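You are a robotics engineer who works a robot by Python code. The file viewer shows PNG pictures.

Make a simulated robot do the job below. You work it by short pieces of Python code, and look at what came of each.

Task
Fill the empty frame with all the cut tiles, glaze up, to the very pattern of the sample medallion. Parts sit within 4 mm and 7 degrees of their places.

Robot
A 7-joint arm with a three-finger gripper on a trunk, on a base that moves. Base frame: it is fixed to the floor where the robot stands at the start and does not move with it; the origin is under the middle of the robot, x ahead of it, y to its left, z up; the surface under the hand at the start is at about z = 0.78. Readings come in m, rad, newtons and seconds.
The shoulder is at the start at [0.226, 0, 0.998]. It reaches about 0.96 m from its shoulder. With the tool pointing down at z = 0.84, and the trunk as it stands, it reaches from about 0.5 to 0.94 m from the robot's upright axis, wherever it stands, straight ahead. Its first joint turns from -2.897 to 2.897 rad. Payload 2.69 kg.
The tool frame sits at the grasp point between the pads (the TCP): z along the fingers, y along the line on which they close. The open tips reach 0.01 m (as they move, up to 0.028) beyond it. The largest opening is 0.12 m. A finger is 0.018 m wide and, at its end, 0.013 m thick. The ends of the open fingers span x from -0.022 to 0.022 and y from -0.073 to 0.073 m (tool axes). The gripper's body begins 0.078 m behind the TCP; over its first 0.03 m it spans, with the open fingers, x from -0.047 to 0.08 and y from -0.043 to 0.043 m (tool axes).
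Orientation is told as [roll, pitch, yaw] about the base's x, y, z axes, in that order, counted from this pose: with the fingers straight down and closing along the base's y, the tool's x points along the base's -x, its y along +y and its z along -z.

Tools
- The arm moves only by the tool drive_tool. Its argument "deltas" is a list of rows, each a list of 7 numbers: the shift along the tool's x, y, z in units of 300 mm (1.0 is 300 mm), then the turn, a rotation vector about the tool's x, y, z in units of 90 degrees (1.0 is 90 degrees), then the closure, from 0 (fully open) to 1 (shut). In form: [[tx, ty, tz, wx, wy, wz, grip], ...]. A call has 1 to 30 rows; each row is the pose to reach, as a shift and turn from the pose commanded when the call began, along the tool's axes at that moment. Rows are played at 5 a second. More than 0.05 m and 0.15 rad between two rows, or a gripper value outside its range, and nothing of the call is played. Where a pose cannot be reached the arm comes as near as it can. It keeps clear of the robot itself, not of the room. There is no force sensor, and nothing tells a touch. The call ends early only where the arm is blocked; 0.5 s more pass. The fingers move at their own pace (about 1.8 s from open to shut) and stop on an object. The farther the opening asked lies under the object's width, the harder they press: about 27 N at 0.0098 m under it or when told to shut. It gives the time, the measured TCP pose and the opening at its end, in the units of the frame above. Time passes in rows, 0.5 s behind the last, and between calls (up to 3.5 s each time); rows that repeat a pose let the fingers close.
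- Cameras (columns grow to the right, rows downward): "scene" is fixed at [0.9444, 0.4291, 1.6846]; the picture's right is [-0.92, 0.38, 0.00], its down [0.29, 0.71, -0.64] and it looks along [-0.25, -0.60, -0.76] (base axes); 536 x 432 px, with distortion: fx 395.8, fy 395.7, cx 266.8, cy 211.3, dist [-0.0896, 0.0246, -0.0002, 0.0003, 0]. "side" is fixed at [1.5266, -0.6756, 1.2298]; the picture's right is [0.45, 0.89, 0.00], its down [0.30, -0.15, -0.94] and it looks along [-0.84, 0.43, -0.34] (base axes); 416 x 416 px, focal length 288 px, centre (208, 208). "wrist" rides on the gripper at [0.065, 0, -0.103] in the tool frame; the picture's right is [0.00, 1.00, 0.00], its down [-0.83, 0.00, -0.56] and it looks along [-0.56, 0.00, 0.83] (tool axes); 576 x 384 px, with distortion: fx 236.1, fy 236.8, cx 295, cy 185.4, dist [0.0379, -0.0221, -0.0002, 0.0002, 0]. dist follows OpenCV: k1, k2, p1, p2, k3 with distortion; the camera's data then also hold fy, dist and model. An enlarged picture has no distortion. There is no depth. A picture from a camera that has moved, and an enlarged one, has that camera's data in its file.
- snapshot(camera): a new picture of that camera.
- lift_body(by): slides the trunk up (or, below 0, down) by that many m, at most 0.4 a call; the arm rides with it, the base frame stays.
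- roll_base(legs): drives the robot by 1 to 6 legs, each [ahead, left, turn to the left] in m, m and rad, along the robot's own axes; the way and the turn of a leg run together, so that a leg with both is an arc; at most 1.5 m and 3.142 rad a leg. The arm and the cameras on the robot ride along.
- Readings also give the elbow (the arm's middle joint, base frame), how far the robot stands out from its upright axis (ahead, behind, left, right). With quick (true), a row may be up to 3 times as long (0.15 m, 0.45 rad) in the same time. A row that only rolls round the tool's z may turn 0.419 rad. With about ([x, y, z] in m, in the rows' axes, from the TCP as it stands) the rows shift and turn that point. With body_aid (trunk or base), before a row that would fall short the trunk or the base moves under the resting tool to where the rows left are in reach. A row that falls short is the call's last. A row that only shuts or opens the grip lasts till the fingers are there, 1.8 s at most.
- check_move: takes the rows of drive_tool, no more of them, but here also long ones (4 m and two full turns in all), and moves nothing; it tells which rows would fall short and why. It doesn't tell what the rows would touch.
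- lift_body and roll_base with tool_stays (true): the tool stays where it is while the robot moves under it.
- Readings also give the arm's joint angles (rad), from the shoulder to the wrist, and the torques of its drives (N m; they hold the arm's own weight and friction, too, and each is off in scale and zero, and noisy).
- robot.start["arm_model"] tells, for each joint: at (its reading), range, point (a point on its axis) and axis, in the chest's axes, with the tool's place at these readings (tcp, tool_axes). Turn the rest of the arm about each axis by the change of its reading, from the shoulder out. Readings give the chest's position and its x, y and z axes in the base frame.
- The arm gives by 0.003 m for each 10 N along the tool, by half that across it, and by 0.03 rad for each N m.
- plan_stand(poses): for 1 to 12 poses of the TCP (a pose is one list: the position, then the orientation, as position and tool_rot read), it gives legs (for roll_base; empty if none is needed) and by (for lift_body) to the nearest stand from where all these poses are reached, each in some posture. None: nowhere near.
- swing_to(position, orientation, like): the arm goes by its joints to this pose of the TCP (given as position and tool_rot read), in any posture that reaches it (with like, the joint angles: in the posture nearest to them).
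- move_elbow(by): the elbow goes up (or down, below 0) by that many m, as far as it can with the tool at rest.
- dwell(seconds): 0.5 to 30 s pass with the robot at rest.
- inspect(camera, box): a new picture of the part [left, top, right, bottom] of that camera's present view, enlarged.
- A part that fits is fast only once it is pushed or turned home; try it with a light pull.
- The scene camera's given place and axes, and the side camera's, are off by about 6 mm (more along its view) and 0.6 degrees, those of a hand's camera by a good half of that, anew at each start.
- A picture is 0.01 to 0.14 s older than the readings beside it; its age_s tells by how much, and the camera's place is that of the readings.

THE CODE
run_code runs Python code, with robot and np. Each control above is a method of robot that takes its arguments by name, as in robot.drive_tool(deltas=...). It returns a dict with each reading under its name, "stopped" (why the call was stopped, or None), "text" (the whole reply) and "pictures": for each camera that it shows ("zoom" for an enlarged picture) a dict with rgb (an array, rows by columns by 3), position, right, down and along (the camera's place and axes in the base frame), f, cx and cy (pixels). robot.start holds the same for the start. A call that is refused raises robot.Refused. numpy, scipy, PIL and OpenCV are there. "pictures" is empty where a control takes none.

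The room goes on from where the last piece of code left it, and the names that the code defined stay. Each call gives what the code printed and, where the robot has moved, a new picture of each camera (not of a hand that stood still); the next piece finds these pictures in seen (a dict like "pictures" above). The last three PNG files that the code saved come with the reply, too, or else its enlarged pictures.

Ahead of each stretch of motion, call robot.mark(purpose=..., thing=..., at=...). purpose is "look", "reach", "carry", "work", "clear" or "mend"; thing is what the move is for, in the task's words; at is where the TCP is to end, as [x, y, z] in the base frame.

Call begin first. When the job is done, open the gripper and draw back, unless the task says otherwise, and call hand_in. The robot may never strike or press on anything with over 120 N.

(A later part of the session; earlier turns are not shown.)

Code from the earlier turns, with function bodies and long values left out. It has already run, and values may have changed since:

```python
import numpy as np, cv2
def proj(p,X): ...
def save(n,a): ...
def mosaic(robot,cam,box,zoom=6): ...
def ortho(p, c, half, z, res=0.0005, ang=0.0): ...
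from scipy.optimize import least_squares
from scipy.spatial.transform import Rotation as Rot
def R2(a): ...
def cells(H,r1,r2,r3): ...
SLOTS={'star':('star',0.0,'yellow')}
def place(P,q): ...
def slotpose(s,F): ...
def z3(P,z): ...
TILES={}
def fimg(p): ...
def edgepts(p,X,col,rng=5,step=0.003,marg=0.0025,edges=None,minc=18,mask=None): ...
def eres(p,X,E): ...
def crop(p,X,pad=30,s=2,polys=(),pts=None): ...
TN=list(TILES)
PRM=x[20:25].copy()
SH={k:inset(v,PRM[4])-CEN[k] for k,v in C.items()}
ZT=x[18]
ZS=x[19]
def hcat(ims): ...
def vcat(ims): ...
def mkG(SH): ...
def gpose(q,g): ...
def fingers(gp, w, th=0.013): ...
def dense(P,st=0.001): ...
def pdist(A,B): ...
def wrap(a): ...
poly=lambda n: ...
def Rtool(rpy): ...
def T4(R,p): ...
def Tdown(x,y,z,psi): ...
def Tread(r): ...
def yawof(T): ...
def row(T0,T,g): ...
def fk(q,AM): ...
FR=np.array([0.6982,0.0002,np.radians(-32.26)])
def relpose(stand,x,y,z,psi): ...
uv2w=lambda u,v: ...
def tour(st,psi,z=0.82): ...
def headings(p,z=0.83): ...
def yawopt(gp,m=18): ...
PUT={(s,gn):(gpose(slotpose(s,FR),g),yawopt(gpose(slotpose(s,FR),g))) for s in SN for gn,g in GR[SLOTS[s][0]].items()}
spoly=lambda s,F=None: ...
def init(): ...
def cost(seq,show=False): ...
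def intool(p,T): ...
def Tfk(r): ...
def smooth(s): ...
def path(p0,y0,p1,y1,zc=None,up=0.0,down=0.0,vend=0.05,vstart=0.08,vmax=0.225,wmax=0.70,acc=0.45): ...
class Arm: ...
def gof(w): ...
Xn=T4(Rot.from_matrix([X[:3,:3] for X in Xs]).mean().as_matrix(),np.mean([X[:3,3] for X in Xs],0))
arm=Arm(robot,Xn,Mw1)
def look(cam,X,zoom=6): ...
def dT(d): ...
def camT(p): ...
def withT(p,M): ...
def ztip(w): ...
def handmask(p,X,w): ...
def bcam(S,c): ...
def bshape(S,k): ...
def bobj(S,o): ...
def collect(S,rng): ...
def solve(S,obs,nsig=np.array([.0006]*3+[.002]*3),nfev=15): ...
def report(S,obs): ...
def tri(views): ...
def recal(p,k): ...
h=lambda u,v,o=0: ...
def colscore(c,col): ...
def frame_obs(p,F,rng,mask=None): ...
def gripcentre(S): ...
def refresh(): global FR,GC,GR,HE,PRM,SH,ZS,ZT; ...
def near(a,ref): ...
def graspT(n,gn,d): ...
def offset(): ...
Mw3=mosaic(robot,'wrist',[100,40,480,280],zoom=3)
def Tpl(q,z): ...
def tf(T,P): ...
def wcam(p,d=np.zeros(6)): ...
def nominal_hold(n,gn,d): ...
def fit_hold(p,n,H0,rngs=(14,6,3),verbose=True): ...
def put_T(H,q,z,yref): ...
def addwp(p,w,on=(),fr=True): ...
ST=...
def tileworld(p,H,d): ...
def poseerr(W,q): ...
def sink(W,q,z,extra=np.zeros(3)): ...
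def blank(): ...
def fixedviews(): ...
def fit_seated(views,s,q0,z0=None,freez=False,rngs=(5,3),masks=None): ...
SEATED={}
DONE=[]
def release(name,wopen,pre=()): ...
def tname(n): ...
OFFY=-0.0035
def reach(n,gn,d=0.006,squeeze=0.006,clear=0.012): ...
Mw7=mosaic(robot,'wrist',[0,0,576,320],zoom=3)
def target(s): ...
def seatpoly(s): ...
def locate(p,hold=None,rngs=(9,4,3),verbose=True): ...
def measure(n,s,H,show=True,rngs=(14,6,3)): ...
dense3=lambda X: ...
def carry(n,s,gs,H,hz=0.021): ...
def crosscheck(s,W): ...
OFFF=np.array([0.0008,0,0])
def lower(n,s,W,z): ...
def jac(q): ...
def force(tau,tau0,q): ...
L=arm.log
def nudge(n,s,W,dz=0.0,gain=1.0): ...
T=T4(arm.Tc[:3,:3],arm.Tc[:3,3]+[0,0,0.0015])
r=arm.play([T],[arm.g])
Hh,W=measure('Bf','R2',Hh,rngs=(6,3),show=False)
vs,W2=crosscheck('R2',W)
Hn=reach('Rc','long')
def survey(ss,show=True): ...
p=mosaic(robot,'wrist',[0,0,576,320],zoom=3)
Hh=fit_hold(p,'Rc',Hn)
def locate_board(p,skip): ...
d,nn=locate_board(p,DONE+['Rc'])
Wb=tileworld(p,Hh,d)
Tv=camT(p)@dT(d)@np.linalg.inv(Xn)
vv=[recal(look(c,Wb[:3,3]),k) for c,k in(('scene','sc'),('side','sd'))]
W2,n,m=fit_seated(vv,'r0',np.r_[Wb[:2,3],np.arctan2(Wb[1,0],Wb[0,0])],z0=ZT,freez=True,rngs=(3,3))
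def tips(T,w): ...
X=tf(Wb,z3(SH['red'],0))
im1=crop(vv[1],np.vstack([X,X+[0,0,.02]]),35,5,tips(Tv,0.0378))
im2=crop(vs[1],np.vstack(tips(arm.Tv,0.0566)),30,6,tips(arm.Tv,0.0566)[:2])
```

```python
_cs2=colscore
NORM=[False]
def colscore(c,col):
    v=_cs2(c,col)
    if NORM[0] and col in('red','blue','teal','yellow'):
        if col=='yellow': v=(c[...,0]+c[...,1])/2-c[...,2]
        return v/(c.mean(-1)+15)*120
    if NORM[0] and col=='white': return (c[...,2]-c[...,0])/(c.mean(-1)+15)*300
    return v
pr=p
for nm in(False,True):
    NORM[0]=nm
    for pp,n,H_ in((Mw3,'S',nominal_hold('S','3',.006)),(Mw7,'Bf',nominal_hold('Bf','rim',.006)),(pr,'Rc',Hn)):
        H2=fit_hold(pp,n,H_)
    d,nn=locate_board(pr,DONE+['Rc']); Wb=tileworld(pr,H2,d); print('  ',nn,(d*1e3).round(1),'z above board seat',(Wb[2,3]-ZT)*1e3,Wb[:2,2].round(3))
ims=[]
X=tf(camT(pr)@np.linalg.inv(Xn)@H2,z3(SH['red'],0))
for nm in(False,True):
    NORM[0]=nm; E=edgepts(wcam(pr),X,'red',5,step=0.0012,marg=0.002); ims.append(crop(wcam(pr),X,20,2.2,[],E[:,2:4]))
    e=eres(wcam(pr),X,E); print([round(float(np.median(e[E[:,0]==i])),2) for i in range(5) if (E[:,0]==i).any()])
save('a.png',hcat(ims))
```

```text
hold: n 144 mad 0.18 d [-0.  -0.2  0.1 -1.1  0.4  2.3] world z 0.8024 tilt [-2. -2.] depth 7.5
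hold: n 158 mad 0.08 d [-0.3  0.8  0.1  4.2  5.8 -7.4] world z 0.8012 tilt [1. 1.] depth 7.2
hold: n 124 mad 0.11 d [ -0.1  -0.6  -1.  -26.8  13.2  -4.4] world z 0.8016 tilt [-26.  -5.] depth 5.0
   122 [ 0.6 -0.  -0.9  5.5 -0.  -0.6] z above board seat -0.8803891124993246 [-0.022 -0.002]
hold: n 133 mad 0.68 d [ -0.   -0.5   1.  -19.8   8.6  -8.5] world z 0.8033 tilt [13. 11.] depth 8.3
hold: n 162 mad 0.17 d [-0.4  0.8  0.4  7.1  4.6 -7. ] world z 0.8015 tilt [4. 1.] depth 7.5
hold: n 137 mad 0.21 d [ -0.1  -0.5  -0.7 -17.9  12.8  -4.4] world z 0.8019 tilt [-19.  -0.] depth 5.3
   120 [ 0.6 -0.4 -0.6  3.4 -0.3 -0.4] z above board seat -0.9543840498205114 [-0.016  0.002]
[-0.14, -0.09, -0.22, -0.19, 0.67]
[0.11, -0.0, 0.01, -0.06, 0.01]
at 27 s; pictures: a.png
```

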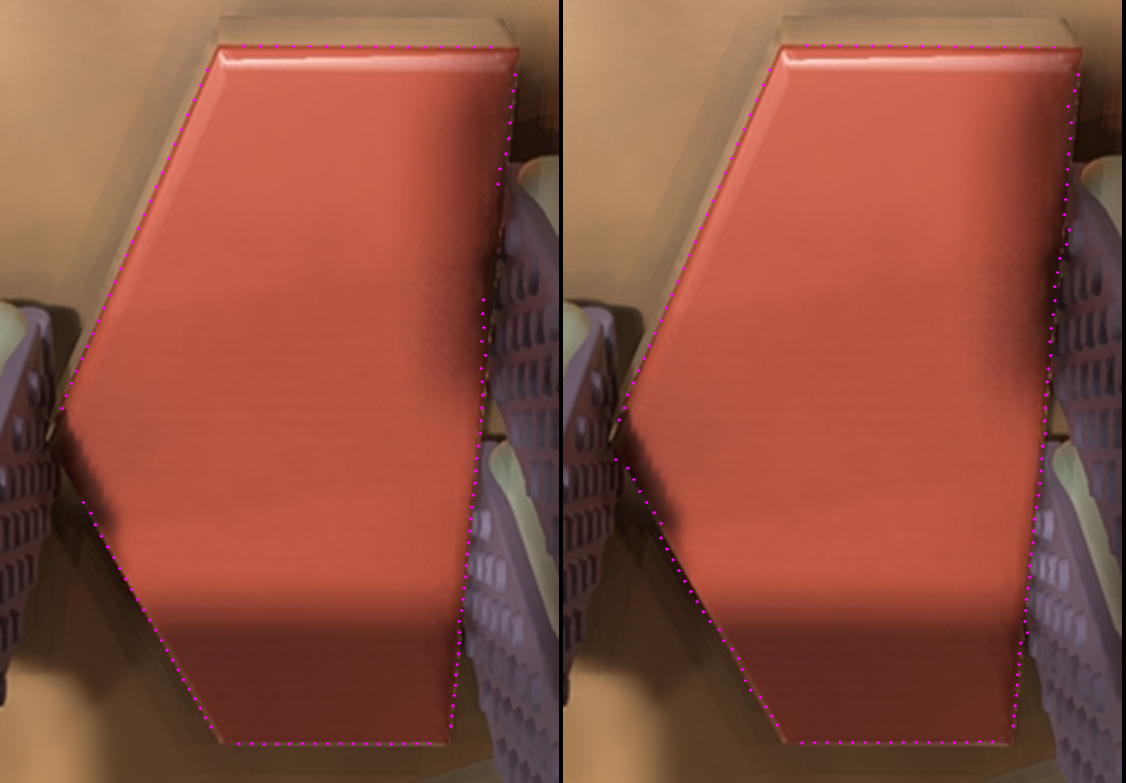

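```python
NORM[0]=False
def fit_hold(p,n,H0,rngs=(14,6,3),verbose=True):
    fimg(p); Tt=camT(p)@np.linalg.inv(Xn); pc=wcam(p); P=z3(SH[TILES[n]['kind']],0); d=np.zeros(6)
    sg=np.array([.003,.003,.0006,.006,.006,.05]); N0=NOM[n]; d=np.r_[(np.linalg.inv(N0)@H0)[:3,3],Rot.from_matrix((np.linalg.inv(N0)@H0)[:3,:3]).as_rotvec()]
    for rg in rngs:
        E=edgepts(pc,tf(Tt@N0@dT(d),P),TILES[n]['col'],rg,step=0.0015,marg=0.002,minc=10)
        s=least_squares(lambda d:np.r_[eres(pc,tf(Tt@N0@dT(d),P),E)/0.5,2*d/sg],d,loss='cauchy' if rg<10 else 'soft_l1',x_scale=sg); d=s.x
    H=N0@dT(d)
    if verbose: print('  hold: n',len(E),'mad %.2f'%(np.median(np.abs(s.fun[:-6]))*0.5),'d',(d*1e3).round(1),'depth %.1f'%((ztip(arm.last['gripper_width'])+GC[2]-H[2,3])*1e3))
    return H
NOM={'Rc':Hn}
def carry(n,s,gs,H,hz=0.020):
    Th,yh=put_T(H,target(s),ZS+hz,np.radians(PUT[s,gs][1]))
    P,Y=path(arm.Tc[:3,3],arm.yaw,Th[:3,3]+OFFF,yh+OFFY,zc=0.885,up=0.022,down=0.016); Ts=[Tdown(*p,y) for p,y in zip(P,Y)]
    assert len(P)<=30,len(P)
    c=arm.play(Ts,[arm.g]*len(P),dry=True)
    if c!='every row is in reach': print(c); raise RuntimeError('not in reach')
    robot.mark(purpose='carry',thing=tname(n),at=Th[:3,3].tolist())
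    r=arm.play(Ts,[arm.g]*len(P)); assert not r['stopped']; print('   tq',r['joint torques'])
def both(n,s,H,show=True,rngs=(14,6,3)):
    H,W=measure(n,s,H,show,rngs)
    vs=[recal(look(c,W[:3,3]),k) for c,k in(('scene','sc'),('side','sd'))]
    W2,nn,m=fit_seated(vs,s,np.r_[W[:2,3],np.arctan2(W[1,0],W[0,0])],z0=W[2,3],freez=True,rngs=(3,3)); print('   fixed:',poseerr(W2,target(s))[17:],nn,round(m,2))
    arm.vs=vs
    if min(nn)>30 and m<0.3 and np.linalg.norm(W2[:3,3]-W[:3,3])<0.002:
        W=W.copy(); W[:3,3]+=0.5*(W2[:3,3]-W[:3,3])
    if not show: blank()
    return H,W
Hh=fit_hold(pr,'Rc',Hn); OFFF=np.array([0.0018,0.0,-0.0005])
carry('Rc','r2','long',Hh); Hh,W=both('Rc','r2',Hh)
```

```text
hold: n 98 mad 1.40 d [0. 0. 0. 0. 0. 0.] depth 6.0
t29.6 rows11  [0.6274 0.0452 0.8453] yaw57.6 err [-0.7 -0.3 -0.2] [0.3 0.6 3.4] w 0.0378 q [-1.67, 1.64, 1.38, 2.12, 1.41, 1.7, 1.68]
   tq [-0.44, 12.76, -10.19, -2.0, -0.04, -0.24, -0.11]
  hold: n 99 mad 1.32 d [0. 0. 0. 0. 0. 0.] depth 6.0
  locate d [ 0.1 -0.3 -1.1 -1.5  2.  -0.1] rim:96/0.2 star:45/0.3 R2:26/1.0
   r2 off (frame axes) [ 0.74 -0.34] mm, 0.06 deg, z-seat 20.2 mm tilt [ 1. -2.]
   seen minus commanded [-1.3 -0.7  0.7] 4.6
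   fixed: [ 0.97 -0.23] mm, -0.23 deg, z-seat 20.4 mm [63, 79] 0.11
at 30 s; pictures: scene, wrist, side, a.png
```

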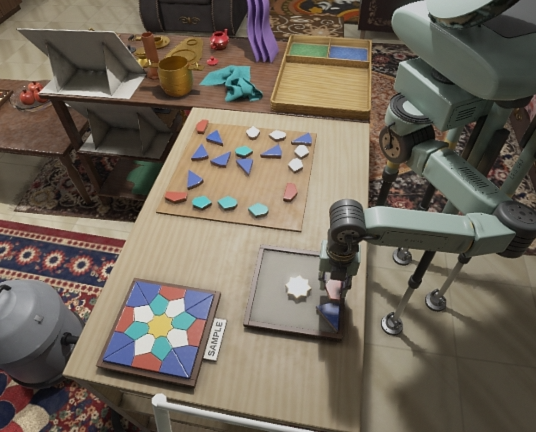

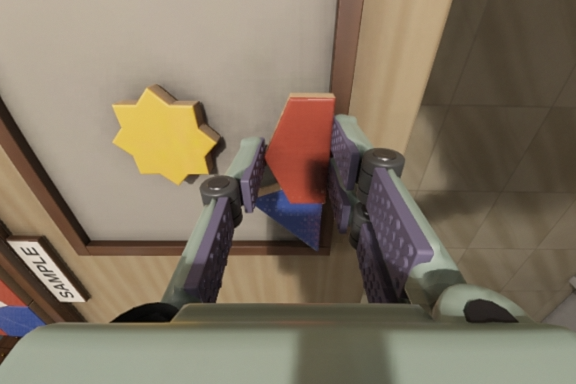

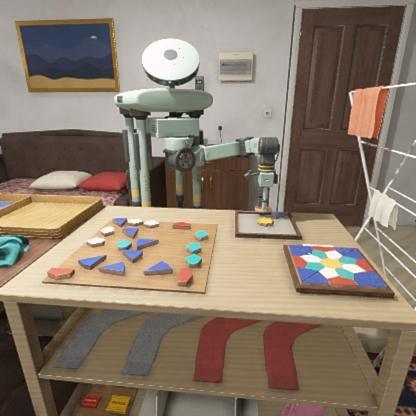

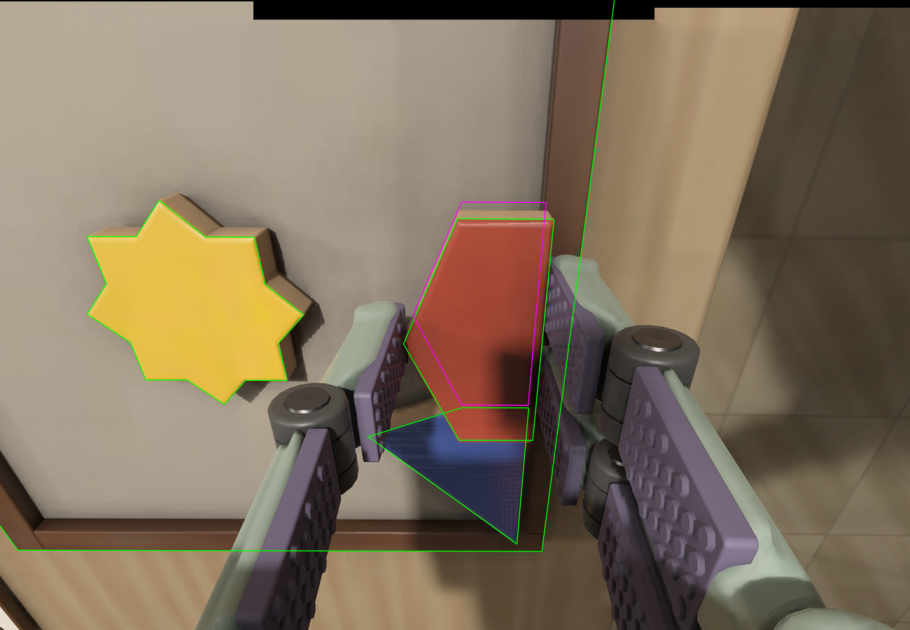

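```python
from scipy.optimize import least_squares as _lsq
def least_squares(f,x0,**k):
    if 'jac' in k: return _lsq(f,x0,**k)
    x0=np.array(x0,float); s=_lsq(lambda e:f(x0+e),np.zeros_like(x0),**k); s.x=x0+s.x; return s
Hh,W=both('Rc','r2',Hh,show=False)
lower('Rc','r2',W,ZS+0.0020); print('   tq',arm.last['joint torques'])
Hh,W=both('Rc','r2',Hh,show=False,rngs=(6,3))
```

```text
hold: n 100 mad 0.13 d [ -0.1  -0.5  -0.5 -20.6  12.9  -5. ] depth 5.5
  locate d [ 0.1 -0.4 -1.1 -1.7  2.1 -0.2] rim:93/0.2 star:45/0.3 R2:26/1.0
   r2 off (frame axes) [0.85 0.12] mm, -0.22 deg, z-seat 19.6 mm tilt [-21. -13.]
   seen minus commanded [-1.3 -0.8  0.7] 4.8
   fixed: [ 0.97 -0.21] mm, -0.26 deg, z-seat 20.4 mm [63, 80] 0.14
t30.7 rows4  [0.6271 0.0457 0.828 ] yaw57.8 err [-0.2 -0.2  0.5] [ 1.1 -0.8 -1.5] w 0.0378 q [-1.68, 1.62, 1.42, 2.13, 1.45, 1.67, 1.68]
   tq [-0.29, 13.08, -10.65, -1.95, -0.05, -0.23, -0.13]
  hold: n 99 mad 0.13 d [ -0.1  -0.5  -0.6 -20.1  10.6  -4.4] depth 5.4
  locate d [ 0.6 -0.8 -1.   0.2  3.1 -0.4] rim:86/0.2 star:45/0.4 R2:27/1.0
   r2 off (frame axes) [-0.38 -0.04] mm, -0.20 deg, z-seat 1.9 mm tilt [-18. -13.]
   seen minus commanded [-1.7 -0.8  1. ] 0.6
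   fixed: [-0.17 -0.22] mm, -0.25 deg, z-seat 3.3 mm [61, 85] 0.15
at 31 s; pictures: scene, wrist, side, a.png
```

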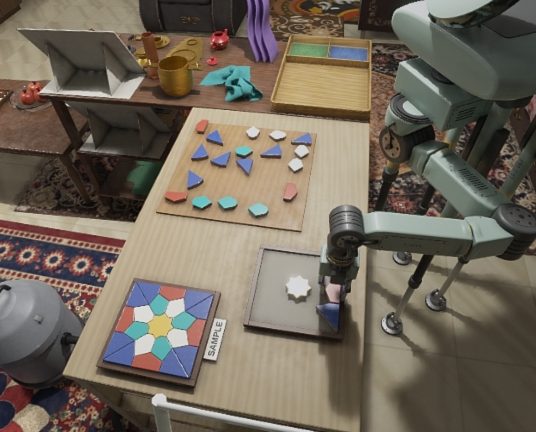

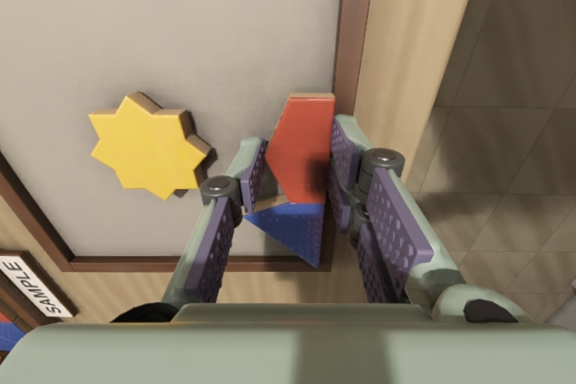

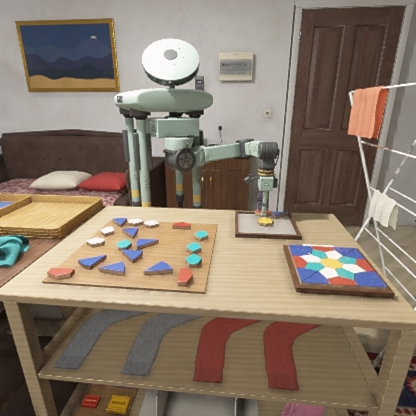

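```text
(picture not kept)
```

```python
def fetch(n,s,gn,d,hz=0.020,prev=()):
    NOM[n]=reach(n,gn,d)
    if prev: survey(prev,show=False)
    p=mosaic(robot,'wrist',[192,64,384,256],zoom=3); H=fit_hold(p,n,NOM[n])
    carry(n,s,gn,H,hz)
    return both(n,s,H)
release('red tile',0.0378+0.009); DONE.append('Rc')
Hh,W=fetch('Be','R3','rim',0.004,prev=['R2','r2'])
```

```text
t32.3 rows5  [0.6278 0.0461 0.8575] yaw57.8 err [0.4 0.1 2.1] [ 3.2 -1.7 -0.9] w 0.0464 q [-1.68, 1.66, 1.36, 2.11, 1.39, 1.7, 1.68]
t36.4 rows17  [ 0.663  -0.4849  0.8234] yaw56.4 err [-0.9  0.  -1.6] [ 0.7 -3.6  1.4] w 0.0566 q [-0.28, 1.86, 1.61, 1.91, 1.32, 1.44, 0.56]
  width expected 0.0569 grasp err [-0.6  0.  -1.6]
R2 off (frame axes) [-0.33 -0.25] mm, 0.04 deg, z-seat -0.1 mm tilt [18. -7.] [130, 130] 0.1 | scene only [-0.32 -0.1 ] mm, 0.18 de 0.09
r2 off (frame axes) [-0.42 -0.35] mm, 0.02 deg, z-seat -0.2 mm tilt [ 26. -18.] [112, 111] 0.12 | scene only [-0.41 -0.17] mm, 0.06 deg 0.22
  hold: n 120 mad 0.11 d [-0.3 -0.4  0.2 -3.5 -1.3 -0.1] depth 4.2
t40.0 rows16  [ 0.6175 -0.0408  0.8452] yaw147.6 err [-0.8 -0.  -1. ] [-1.1  1.2  1.5] w 0.0566 q [-1.61, 1.83, 1.44, 2.28, 1.29, 1.5, -0.11]
   tq [-0.33, 11.11, -9.94, -3.51, -0.13, -0.28, -0.16]
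  hold: n 117 mad 0.12 d [-0.2 -0.2  0.6  0.5 -0.4 -2.8] depth 4.6
  locate d [ 3.2  0.3 -0.8 -2.  -2.4  0.8] rim:54/0.3 star:39/0.5 R2:49/0.8 r2:12/0.1
   R3 off (frame axes) [ 1.06 -2.47] mm, -0.39 deg, z-seat 19.9 mm tilt [ 2. -1.]
   seen minus commanded [-2.3 -2.5 -0.1] -0.5
   fixed: [ 1.06 -2.25] mm, -0.34 deg, z-seat 20.2 mm [84, 112] 0.17
at 40 s; pictures: scene, wrist, side, a.png
```

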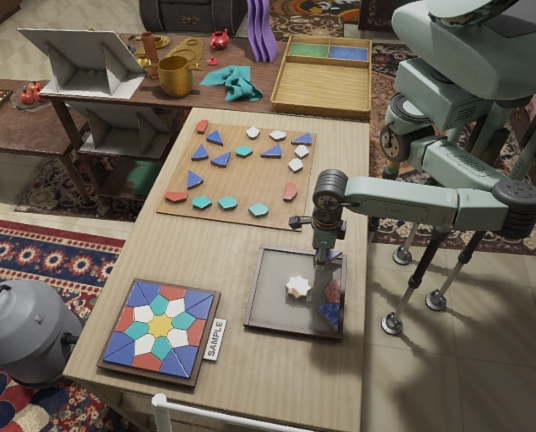

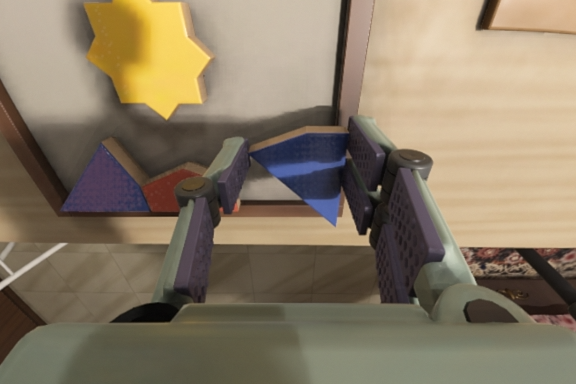

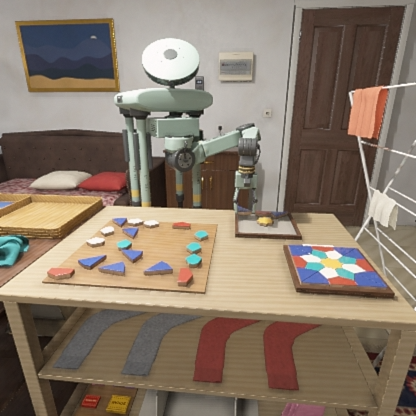

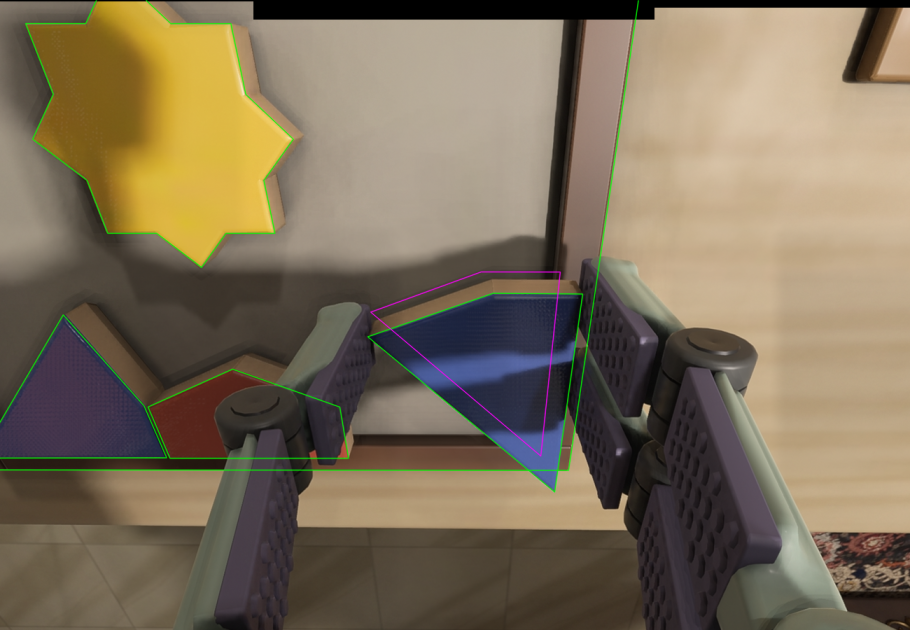

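```python
lower('Be','R3',W,ZS+0.0008); print('   tq',arm.last['joint torques'])
Hh,W=both('Be','R3',Hh,show=False,rngs=(6,3))
```

```text
t41.2 rows4  [ 0.6181 -0.0374  0.8276] yaw147.9 err [-0.5  0.8  0.6] [-0.2 -2.7  1.8] w 0.0566 q [-1.61, 1.81, 1.48, 2.29, 1.34, 1.48, -0.12]
   tq [-0.38, 11.18, -9.96, -2.83, -0.09, -0.3, -0.17]
  hold: n 116 mad 0.08 d [-0.2 -0.2  0.6  0.4 -0.8 -2.4] depth 4.6
  locate d [-0.6 -0.   0.6 -0.2 -0.2  0.2] rim:38/0.1 star:11/0.2 R2:16/0.1
   R3 off (frame axes) [-0.4   4.22] mm, 0.14 deg, z-seat 0.8 mm tilt [-2.  1.]
   seen minus commanded [-0.5  1.4  0.2] 1.5
   fixed: [-0.09  0.63] mm, -0.08 deg, z-seat 1.3 mm [80, 108] 0.12
at 41 s; pictures: scene, wrist, side, a.png
```

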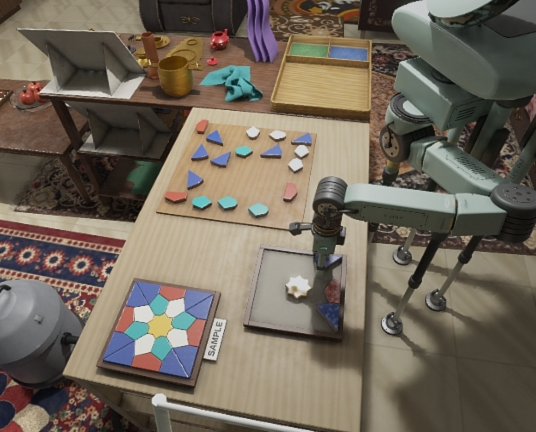

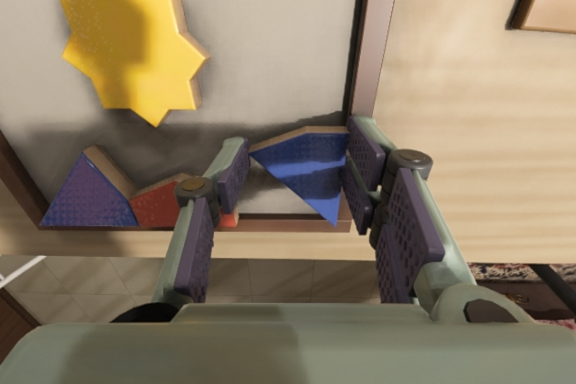

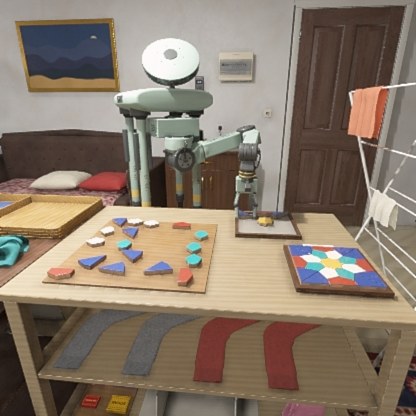

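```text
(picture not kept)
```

```python
arm.log[-1].pop('Tv')
def offmodel():
    A=[];B=[]
    for L_ in arm.log:
        if 'Tv' in L_ and not L_.get('skip'):
            y=yawof(L_['Tc']); A+=[[1,0,np.cos(y),-np.sin(y)],[0,1,np.sin(y),np.cos(y)]]; B+=list((L_['Tv'][:2,3]-L_['Tc'][:2,3]))
    A=np.array(A);B=np.array(B); c=np.linalg.solve(A.T@A+0.15*np.eye(4),A.T@B)
    LL=[L_ for L_ in arm.log if 'Tv' in L_ and not L_.get('skip')]
    z=np.mean([L_['Tv'][2,3]-L_['Tc'][2,3] for L_ in LL[-8:]]); yw=np.mean([wrap(yawof(L_['Tv'])-yawof(L_['Tc'])) for L_ in LL[-8:]])
    return (lambda y: np.r_[c[:2]+R2(y)@c[2:],z]),yw,c
for L_ in arm.log:
    if L_['r']['time'] in(20.9,21.4): L_['skip']=True
def locate(p,hold=None,verbose=True):
    fimg(p); sg=np.array([.0012]*3+[.003]*3); mk0=handmask(p,Xn@HE,arm.last['gripper_width']); mk=mk0
    f,yw,_=offmodel(); Tg=camT(p)@np.linalg.inv(Xn); Tp=T4(Tg[:3,:3],arm.Tc[:3,3]+f(arm.yaw)); D=np.linalg.inv(camT(p))@Tp@Xn; d0=np.r_[D[:3,3],0,0,0]
    if hold is not None:
        m=np.zeros(p['rgb'].shape[:2],np.uint8); cv2.fillConvexPoly(m,cv2.convexHull(proj(wcam(p),np.vstack([hold,hold-[0,0,0.016]])).astype(np.float32)).astype(np.int32),1); m=cv2.dilate(m,np.ones((21,21),np.uint8))
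        mk=lambda P,uv: mk0(P,uv)|(m[np.clip(uv[:,1],0,m.shape[0]-1).astype(int),np.clip(uv[:,0],0,m.shape[1]-1).astype(int)]>0)
    best=None
    for start,rngs in((d0,(14,7,3)),(d0,(6,4,3)),(d0*0.5,(10,5,3))):
        d=start.copy()
        for rg in rngs:
            pc=wcam(p,d); ob=[(bobj(ST,'Fo'),frame_obs(pc,ST['F'],rg,mk)[0],'rim')]
            for s in SEATED:
                X=seatpoly(s)
                if ((X-pc['position'])@pc['along']).min()>0.03: ob.append((X,edgepts(pc,X,SLOTS[s][2],rg,step=0.004,mask=mk,minc=20),s))
            ob=[o for o in ob if len(o[1])>1]
            d=least_squares(lambda d:np.concatenate([eres(wcam(p,d),X,E)/(0.7 if rg<5 else 1.5) for X,E,_ in ob]+[2*(d-d0)/sg]),d,loss='cauchy',x_scale=sg).x
        e=np.abs(np.concatenate([eres(wcam(p,d),X,E) for X,E,_ in ob])); sc_=(1/(1+e*e)).sum()
        if best is None or sc_>best[0]: best=(sc_,d,ob,e)
    sc_,d,ob,e=best
    if verbose: print('  locate d',(d*1e3).round(1),'rim',len(ob[0][1]),'all',len(e),'mad %.2f'%np.median(e))
    return d,ob
Hh,W=both('Be','R3',Hh,show=False,rngs=(6,3)); print(offmodel()[2]*1e3)
```

```text
hold: n 116 mad 0.08 d [-0.2 -0.2  0.6  0.3 -0.9 -2.4] depth 4.6
  locate d [ 3.8 -0.1  0.7 -1.  -3.8  0.7] rim 58 all 156 mad 0.22
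   R3 off (frame axes) [-0.52  0.36] mm, 0.00 deg, z-seat 0.7 mm tilt [-3. -2.]
   seen minus commanded [-2.6 -1.9  0. ] -0.9
   fixed: [-0.15  0.69] mm, -0.05 deg, z-seat 1.2 mm [81, 107] 0.11
[-1.42562251 -1.38185835  0.40566358  1.13242393]
at 41 s; pictures: a.png
```

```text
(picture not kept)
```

```python
def carry(n,s,gs,H,hz=0.020):
    Th,yh=put_T(H,target(s),ZS+hz,np.radians(PUT[s,gs][1])); f,yw,_=offmodel()
    P,Y=path(arm.Tc[:3,3],arm.yaw,Th[:3,3]-f(yh),yh-yw,zc=0.885,up=0.022,down=0.016); Ts=[Tdown(*p,y) for p,y in zip(P,Y)]
    assert len(P)<=30,len(P)
    c=arm.play(Ts,[arm.g]*len(P),dry=True)
    if c!='every row is in reach': print(c); raise RuntimeError('not in reach')
    robot.mark(purpose='carry',thing=tname(n),at=Th[:3,3].tolist())
    r=arm.play(Ts,[arm.g]*len(P)); assert not r['stopped']; print('   tq',r['joint torques'])
def reach(n,gn,d=0.004,squeeze=0.006,clear=0.012):
    Tg,yg,g=graspT(n,gn,d); z0=arm.Tc[2,3]; f,yw,c=offmodel(); off=-np.r_[0.6*c[:2]+R2(yg)@c[2:],0.0]
    P,Y=path(arm.Tc[:3,3],arm.yaw,Tg[:3,3]+off,yg-yw,zc=0.875,up=max(0.001,0.85-z0),down=0.022,vstart=0.12)
    assert len(P)<=28,len(P)
    Ts=[Tdown(*p,y) for p,y in zip(P,Y)]; go=gof(g['w']+clear); gs=[go]*len(P)
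    if abs(go-arm.g)*0.12<0.0035: go=gof(max(0.12*(1-arm.g),g['w']+clear-0.002)) if 0.12*(1-arm.g)>=g['w']+clear-0.002 else gof(0.12*(1-arm.g)+0.0035); gs=[go]*len(P)
    Ts+=[Ts[-1]]*2; gs+=[go,gof(g['w']-squeeze)]
    c=arm.play(Ts,gs,dry=True)
    if c!='every row is in reach': print(c); raise RuntimeError('not in reach')
    robot.mark(purpose='reach',thing=tname(n),at=Tg[:3,3].tolist())
    r=arm.play(Ts,gs); print('  width expected %.4f'%g['w'])
    assert not r['stopped'] and abs(r['gripper_width']-g['w'])<0.003
    return nominal_hold(n,gn,d)
release('blue tile',0.0566+0.009); DONE.append('Be')
Hh,W=fetch('Bg','R1','diag',0.004,prev=['R3'])
```

```text
t42.9 rows5  [ 0.6179 -0.0382  0.8568] yaw147.9 err [-0.7 -0.   1.7] [ 0.4 -1.1  2.7] w 0.0652 q [-1.62, 1.84, 1.41, 2.27, 1.27, 1.52, -0.11]
t46.9 rows16  [ 0.5502 -0.4826  0.824 ] yaw196.6 err [-0.9  1.6 -1.6] [-0.7  2.6 -0.1] w 0.0492 q [-0.26, 1.88, 1.55, 2.18, 1.3, 1.4, -2.19]
  width expected 0.0492
R3 off (frame axes) [-0.36  0.43] mm, -0.09 deg, z-seat -0.0 mm tilt [13. -7.] [130, 128] 0.1 | scene only [-0.3   0.37] mm, 0.11 de 0.14
  hold: n 113 mad 0.12 d [-0.5  0.7 -0.5  0.5 -0.7  1.2] depth 3.5
t50.7 rows17  [0.7927 0.0453 0.8467] yaw192.6 err [ 0.1 -1.1 -0.7] [ 2.2 -1.1  2.3] w 0.0492 q [-1.24, 1.66, 1.45, 1.59, 1.48, 1.69, -0.58]
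   tq [-0.22, 17.02, -11.45, -1.43, -0.05, -0.35, -0.11]
  hold: n 112 mad 0.13 d [-0.4  0.6 -0.3  1.  -0.4  1.9] depth 3.6
  locate d [ 2.   1.1  0.7 -3.8  0.  -0.8] rim 70 all 123 mad 0.16
   R1 off (frame axes) [ 0.87 -0.35] mm, 0.11 deg, z-seat 19.0 mm tilt [ 3. -3.]
   seen minus commanded [-1.1 -3.4 -0.4] 3.0
   fixed: [ 1.11 -0.61] mm, 0.26 deg, z-seat 19.7 mm [60, 73] 0.14
at 51 s; pictures: scene, wrist, side, a.png
```

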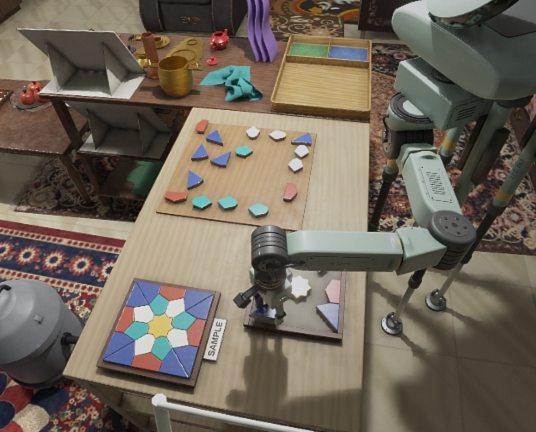

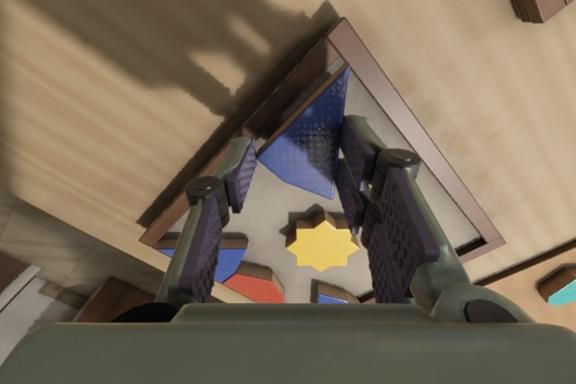

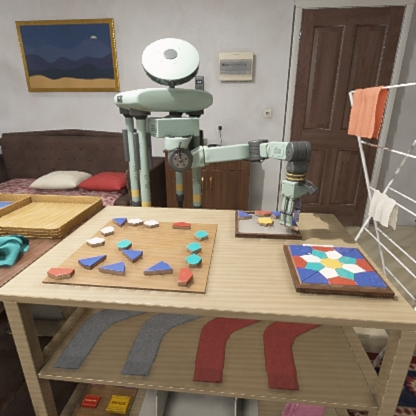

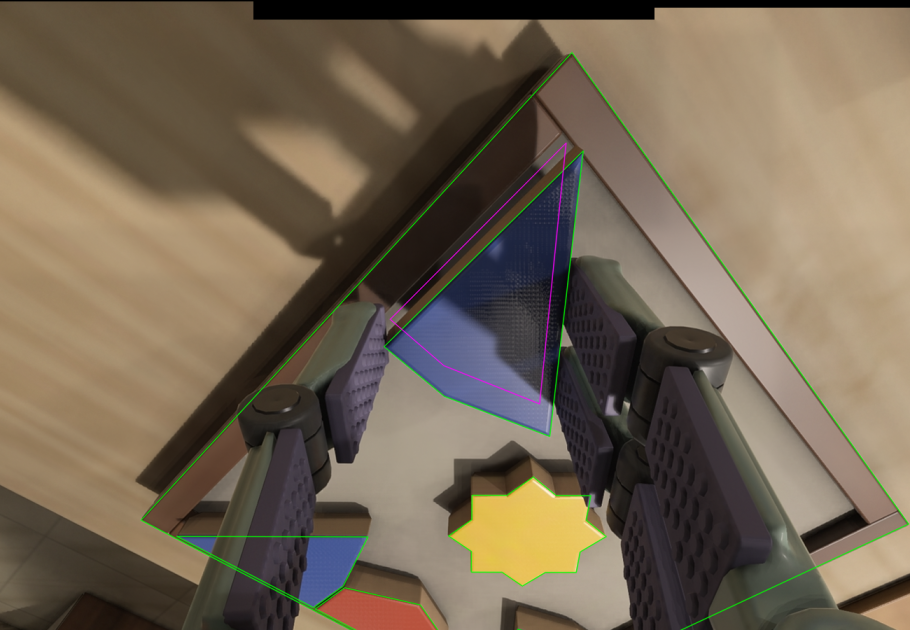

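```python
def err_of(W,s):
    q=target(s); P=SH[SLOTS[s][0]]; return np.linalg.norm(W[:2,3]-q[:2]), np.abs(tf(W,z3(P,0))[:,:2]-place(P,q)).max()
def finish(n,s,H,W,z,tol=0.0008):
    lower(n,s,W,ZS+z); print('   tq',arm.last['joint torques'])
    H,W=both(n,s,H,show=False,rngs=(6,3)); e,em=err_of(W,s)
    ok=e<tol and W[2,3]-ZS<z+0.0018 and np.linalg.norm(W[:2,2])<0.04
    if ok: release(tname(n),arm.last['gripper_width']+0.008); DONE.append(n)
    else: print('NOT RELEASED',e,em)
    return ok,H,W
ok,Hh,W=finish('Bg','R1',Hh,W,0.0008)
if ok: Hh,W=fetch('Bd','L2','diag',0.0035,prev=['R1'])
```

```text
t51.8 rows4  [0.793  0.0461 0.8291] yaw192.5 err [ 0.9 -1.3  0.3] [ 1.7 -0.5  5.9] w 0.0492 q [-1.24, 1.64, 1.47, 1.6, 1.5, 1.67, -0.58]
   tq [-0.29, 17.25, -11.66, -1.3, -0.06, -0.28, -0.2]
  hold: n 111 mad 0.12 d [-0.4  0.6 -0.4  1.1 -0.7  1.7] depth 3.6
  locate d [ 1.4  2.   1.4 -1.2 -1.  -0.2] rim 78 all 113 mad 0.14
   R1 off (frame axes) [-0.42  0.34] mm, 0.13 deg, z-seat 1.2 mm tilt [ 1. -4.]
   seen minus commanded [-1.3 -3.1  0.4] 5.4
   fixed: [-0.11  0.19] mm, 0.25 deg, z-seat 1.8 mm [59, 72] 0.18
t53.5 rows5  [0.7908 0.0487 0.8582] yaw192.5 err [-1.3  1.3  1.4] [ 3.4 -0.2  6.5] w 0.0574 q [-1.24, 1.67, 1.43, 1.58, 1.47, 1.71, -0.58]
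t57.8 rows18  [ 0.7266 -0.5154  0.8251] yaw192.2 err [-2.1  1.1 -1. ] [ 0.6 -1.1  4.8] w 0.0493 q [-0.17, 1.73, 1.56, 1.63, 1.42, 1.57, -1.68]
  width expected 0.0492
R1 off (frame axes) [-0.32  0.2 ] mm, 0.03 deg, z-seat -0.2 mm tilt [ 4. -7.] [130, 130] 0.11 | scene only [-0.36  0.32] mm, 0.08 deg 0.07
  hold: n 116 mad 0.10 d [ -0.3  -0.4  -0.8  -0.1 -16.5  -1.8] depth 2.7
t61.5 rows16  [0.5965 0.0028 0.848 ] yaw192.7 err [-1.2 -0.  -0.4] [ 1.  -0.4 -3.2] w 0.0493 q [-1.7, 1.65, 1.35, 2.27, 1.37, 1.69, -0.8]
   tq [0.09, 11.85, -9.37, -2.25, -0.04, -0.31, -0.19]
  hold: n 102 mad 0.08 d [-0.4 -0.6 -0.1 -0.6 -2.6  0.3] depth 3.4
  locate d [ 3.6  0.4 -0.7 -0.  -4.5 -1.4] rim 37 all 100 mad 0.11
   L2 off (frame axes) [0.7  0.83] mm, -0.28 deg, z-seat 20.6 mm tilt [ 2. -7.]
   seen minus commanded [-0.5 -2.9  0.4] -4.6
   fixed: [0.66 0.63] mm, 0.12 deg, z-seat 20.0 mm [67, 71] 0.21
at 61 s; pictures: scene, wrist, side, a.png
```

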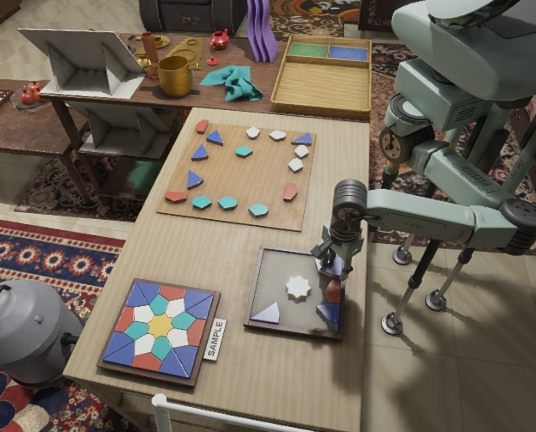

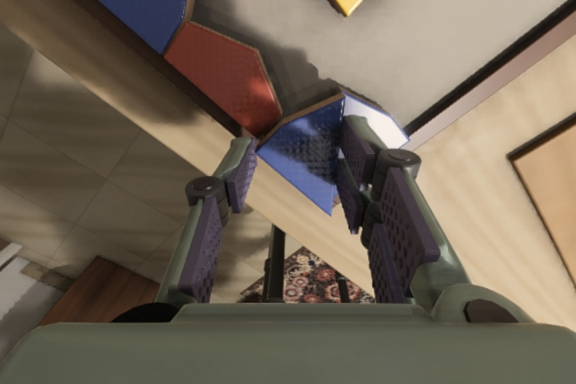

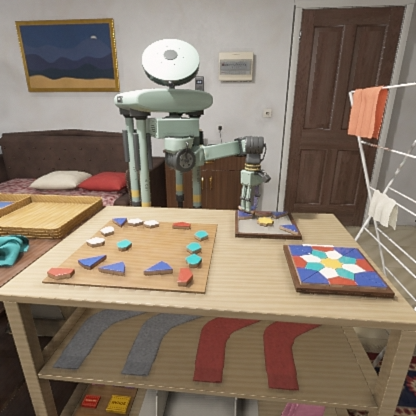

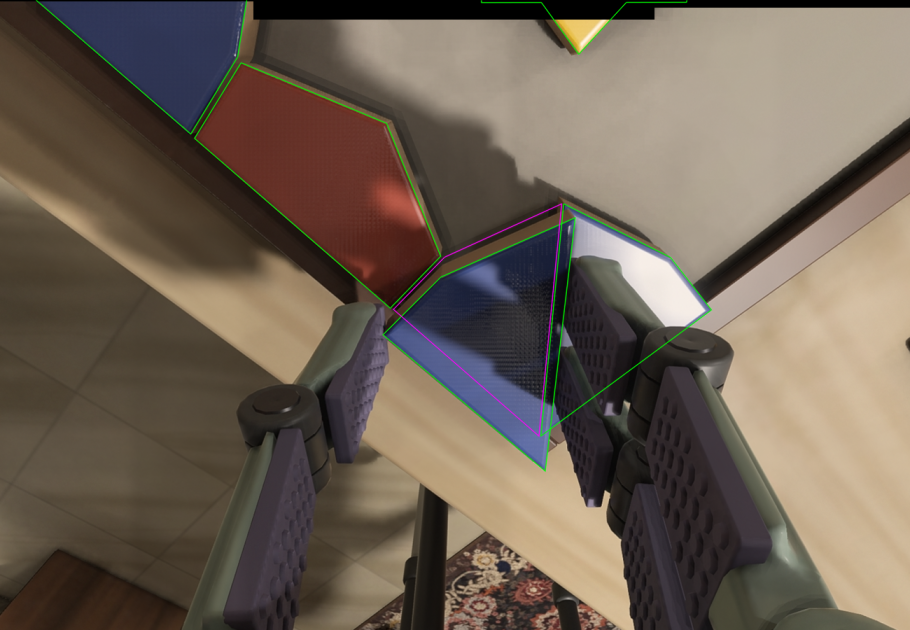

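```python
def target0(s):
    q=slotpose(s,FR)
    if s!='star': q[:2]=FR[:2]+(q[:2]-FR[:2])*1.002
    return q
def gaps(s,q,seated=None):
    "joint widths at both ends of each edge that the tile shares with a seated tile or the rim"
    seated=SEATED if seated is None else seated
    C=cells(*PRM[:4]); cp=lambda t: C[SLOTS[t][0]]@R2(SLOTS[t][1]).T
    A=cp(s); PA=place(SH[SLOTS[s][0]],q); out=[]
    for i in range(len(A)):
        j=(i+1)%len(A); e=PA[j]-PA[i]; nn=np.array([e[1],-e[0]])/np.linalg.norm(e)
        for ax in(0,1):
            if abs(abs(A[i,ax])-PRM[0])<1e-6 and abs(A[i,ax]-A[j,ax])<1e-6:
                for k in(i,j): out.append(('rim',0.1054-abs((R2(-FR[2])@(PA[k]-FR[:2]))[ax])))
        for t,qt in seated.items():
            if t==s: continue
            B=cp(t); a=np.linalg.norm(B-A[i],axis=1); b=np.linalg.norm(B-A[j],axis=1)
            if a.min()<1e-5 and b.min()<1e-5:
                PB=place(SH[SLOTS[t][0]],qt); out+=[(t,(PB[a.argmin()]-PA[i])@nn),(t,(PB[b.argmin()]-PA[j])@nn)]
    return out
_TC={}
def target(s):
    if s in SEATED: return target0(s)
    key=(s,tuple(np.concatenate(list(SEATED.values())).round(6)))
    if key not in _TC:
        q0=target0(s); sc_=np.array([.0004,.0004,.008])
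        _TC[key]=q0+sc_*least_squares(lambda e:np.r_[[3*max(0,0.0008-g)/0.0004 for _,g in gaps(s,q0+e*sc_)],e],np.zeros(3)).x
    return _TC[key].copy()
print(R2(-FR[2])@(target('L2')-target0('L2'))[:2]*1e3,[(a,round(b*1e3,2)) for a,b in gaps('L2',target('L2'))])
lower('Bd','L2',W,ZS+0.0072); print('   tq',arm.last['joint torques'])
Hh,W=both('Bd','L2',Hh,show=True,rngs=(6,3))
```

```text
[-0.05263174  0.17906028] [('R3', np.float64(0.8)), ('R3', np.float64(0.77)), ('r2', np.float64(0.8)), ('r2', np.float64(0.81)), ('rim', np.float64(0.78)), ('rim', np.float64(0.89))]
t62.4 rows3  [0.597  0.0033 0.8347] yaw193.1 err [ 0.2  0.6 -0.5] [ 2.6  0.5 -2.1] w 0.0493 q [-1.71, 1.64, 1.38, 2.28, 1.4, 1.68, -0.81]
   tq [0.13, 11.62, -9.99, -2.31, -0.03, -0.32, -0.19]
  hold: n 95 mad 0.04 d [-0.4 -0.5 -0.4 -0.5 -9.  -0.1] depth 3.1
  locate d [ 3.5  2.4 -0.2  0.1 -3.3 -1.6] rim 56 all 115 mad 0.16
   L2 off (frame axes) [-0.36 -0.2 ] mm, 0.09 deg, z-seat 7.8 mm tilt [  9. -11.]
   seen minus commanded [-0.9 -2.9  1. ] -2.6
   fixed: [-0.4  -0.51] mm, 0.22 deg, z-seat 8.3 mm [67, 73] 0.19
at 62 s; pictures: scene, wrist, side, a.png
```

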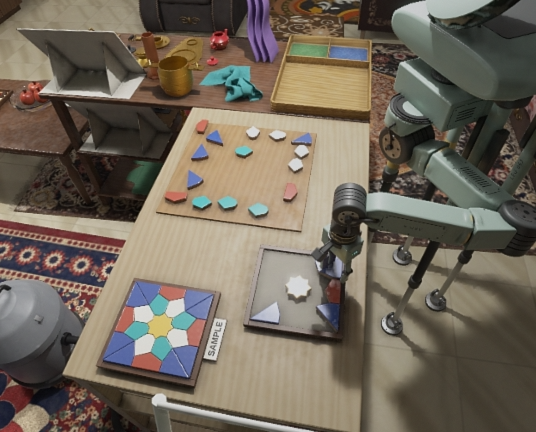

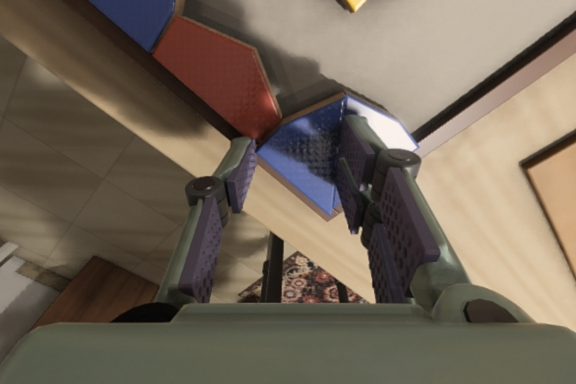

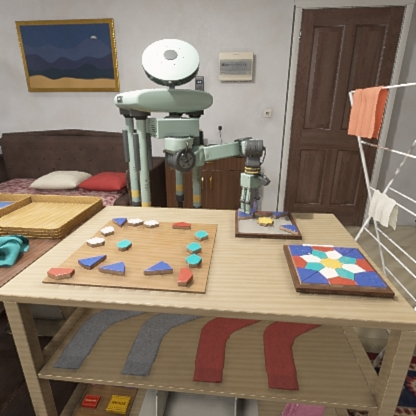

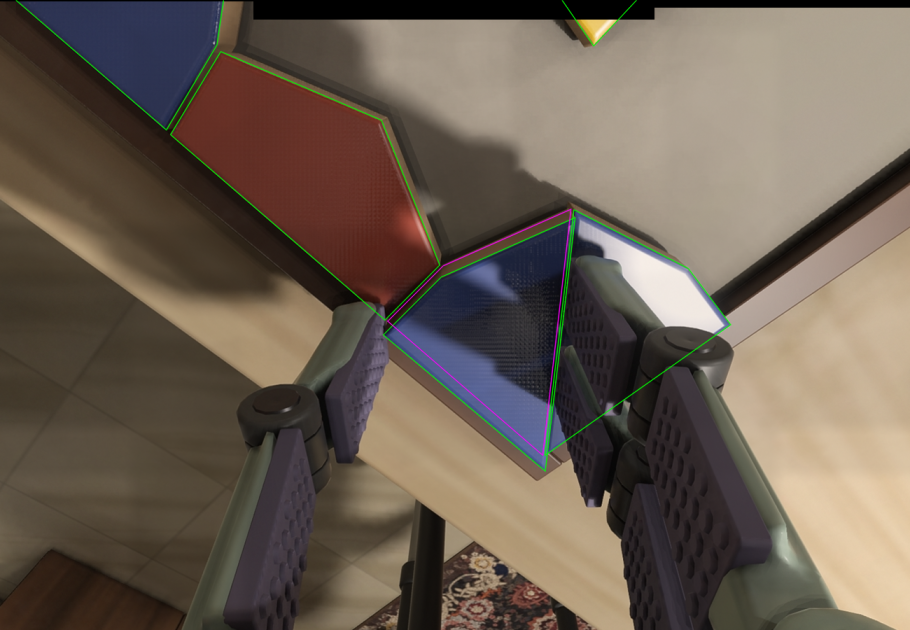

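```python
release('blue tile',0.0493+0.008); DONE.append('Bd')
NOM['Bh']=reach('Bh','diag',0.004)
a,b=survey(['L2','r2','R3'])
```

```text
t64.0 rows5  [0.5947 0.0039 0.8624] yaw193.1 err [-2.1  1.2 -0.9] [ 3.5 -1.4 -1.6] w 0.0575 q [-1.71, 1.67, 1.31, 2.26, 1.33, 1.7, -0.81]
would fall short: row 5, 6, 7, 8, 9, 10, 11, 12, 13, 14, 15, 16, 17 (row 5: joint 4 at its end (1 is at the shoulder); short by 0.034 m and 0.0 rad; another posture of the arm reaches the last pose; with body_aid the robot looks for a place from which the rows are in reach)
Traceback (most recent call last):
  File "code46", line 2, in <module>
    NOM['Bh']=reach('Bh','diag',0.004)
              ~~~~~^^^^^^^^^^^^^^^^^^^
  File "code43", line 17, in reach
    if c!='every row is in reach': print(c); raise RuntimeError('not in reach')
                                             ^^^^^^^^^^^^^^^^^^^^^^^^^^^^^^^^^^
RuntimeError: not in reach
at 64 s; pictures: scene, wrist, side
```

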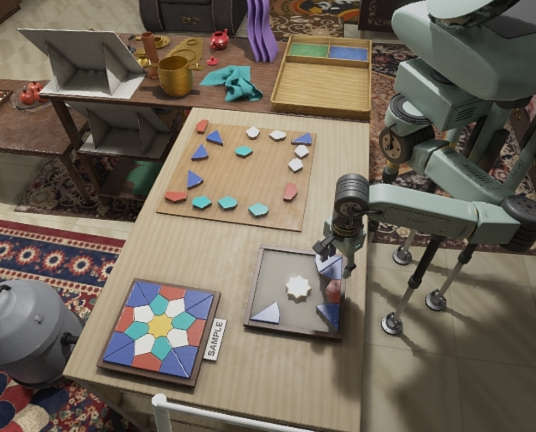

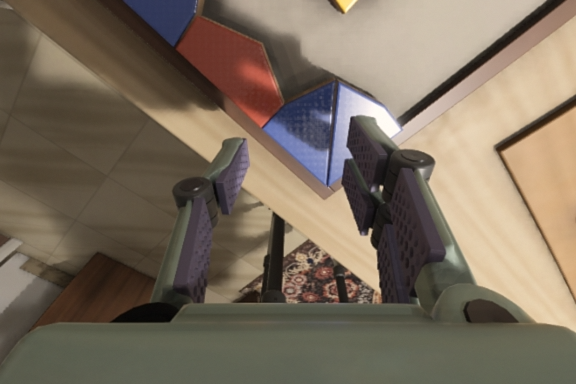

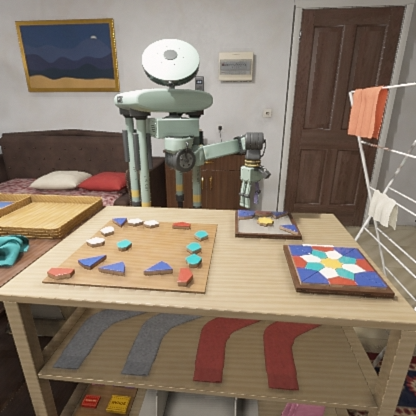

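```python
src=open('lib7.py').read().split('class Arm')[0].replace("    P=np.vstack([np.linspace(p0,a,40)","""    if D>0.05:
        sh=np.array([0.296,-0.190]); u=(b-a)[:2]/D; nn=np.array([u[1],-u[0]]); nn=nn*np.sign(nn@((a+b)[:2]/2-sh))
        rm=min(0.335,np.linalg.norm(a[:2]-sh)-0.002,np.linalg.norm(b[:2]-sh)-0.002); bow=4*fr*(1-fr)
        for k in np.arange(0,0.3,0.005):
            if np.linalg.norm(B[:,:2]+k*bow[:,None]*nn-sh,axis=1).min()>=rm: break
        B[:,:2]+=k*bow[:,None]*nn
    P=np.vstack([np.linspace(p0,a,40)""")
exec(src)
NOM['Bh']=reach('Bh','diag',0.004)
a,b=survey(['L2','r2','R3'])
```

```text
t68.5 rows19  [ 0.4298 -0.498   0.825 ] yaw194.3 err [-0.8  1.7 -0.6] [ 1.   3.8 -1.6] w 0.0492 q [-0.05, 1.9, 1.51, 2.35, 1.29, 1.39, -2.53]
  width expected 0.0492
L2 off (frame axes) [-0.08  0.99] mm, 0.44 deg, z-seat 0.2 mm tilt [  9. -14.] [129, 81] 0.15 | scene only [-0.12  0.97] mm, 0.60 deg 0.1
r2 off (frame axes) [-0.36 -0.18] mm, -0.03 deg, z-seat 0.1 mm tilt [19. -8.] [112, 112] 0.07 | scene only [-0.38 -0.17] mm, -0.05 de 0.09
R3 off (frame axes) [-0.29  0.35] mm, -0.07 deg, z-seat 0.1 mm tilt [ 23. -13.] [128, 85] 0.18 | scene only [-0.12  0.3 ] mm, 0.32 deg 0.1
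at 69 s; pictures: scene, wrist, side, a.png
```

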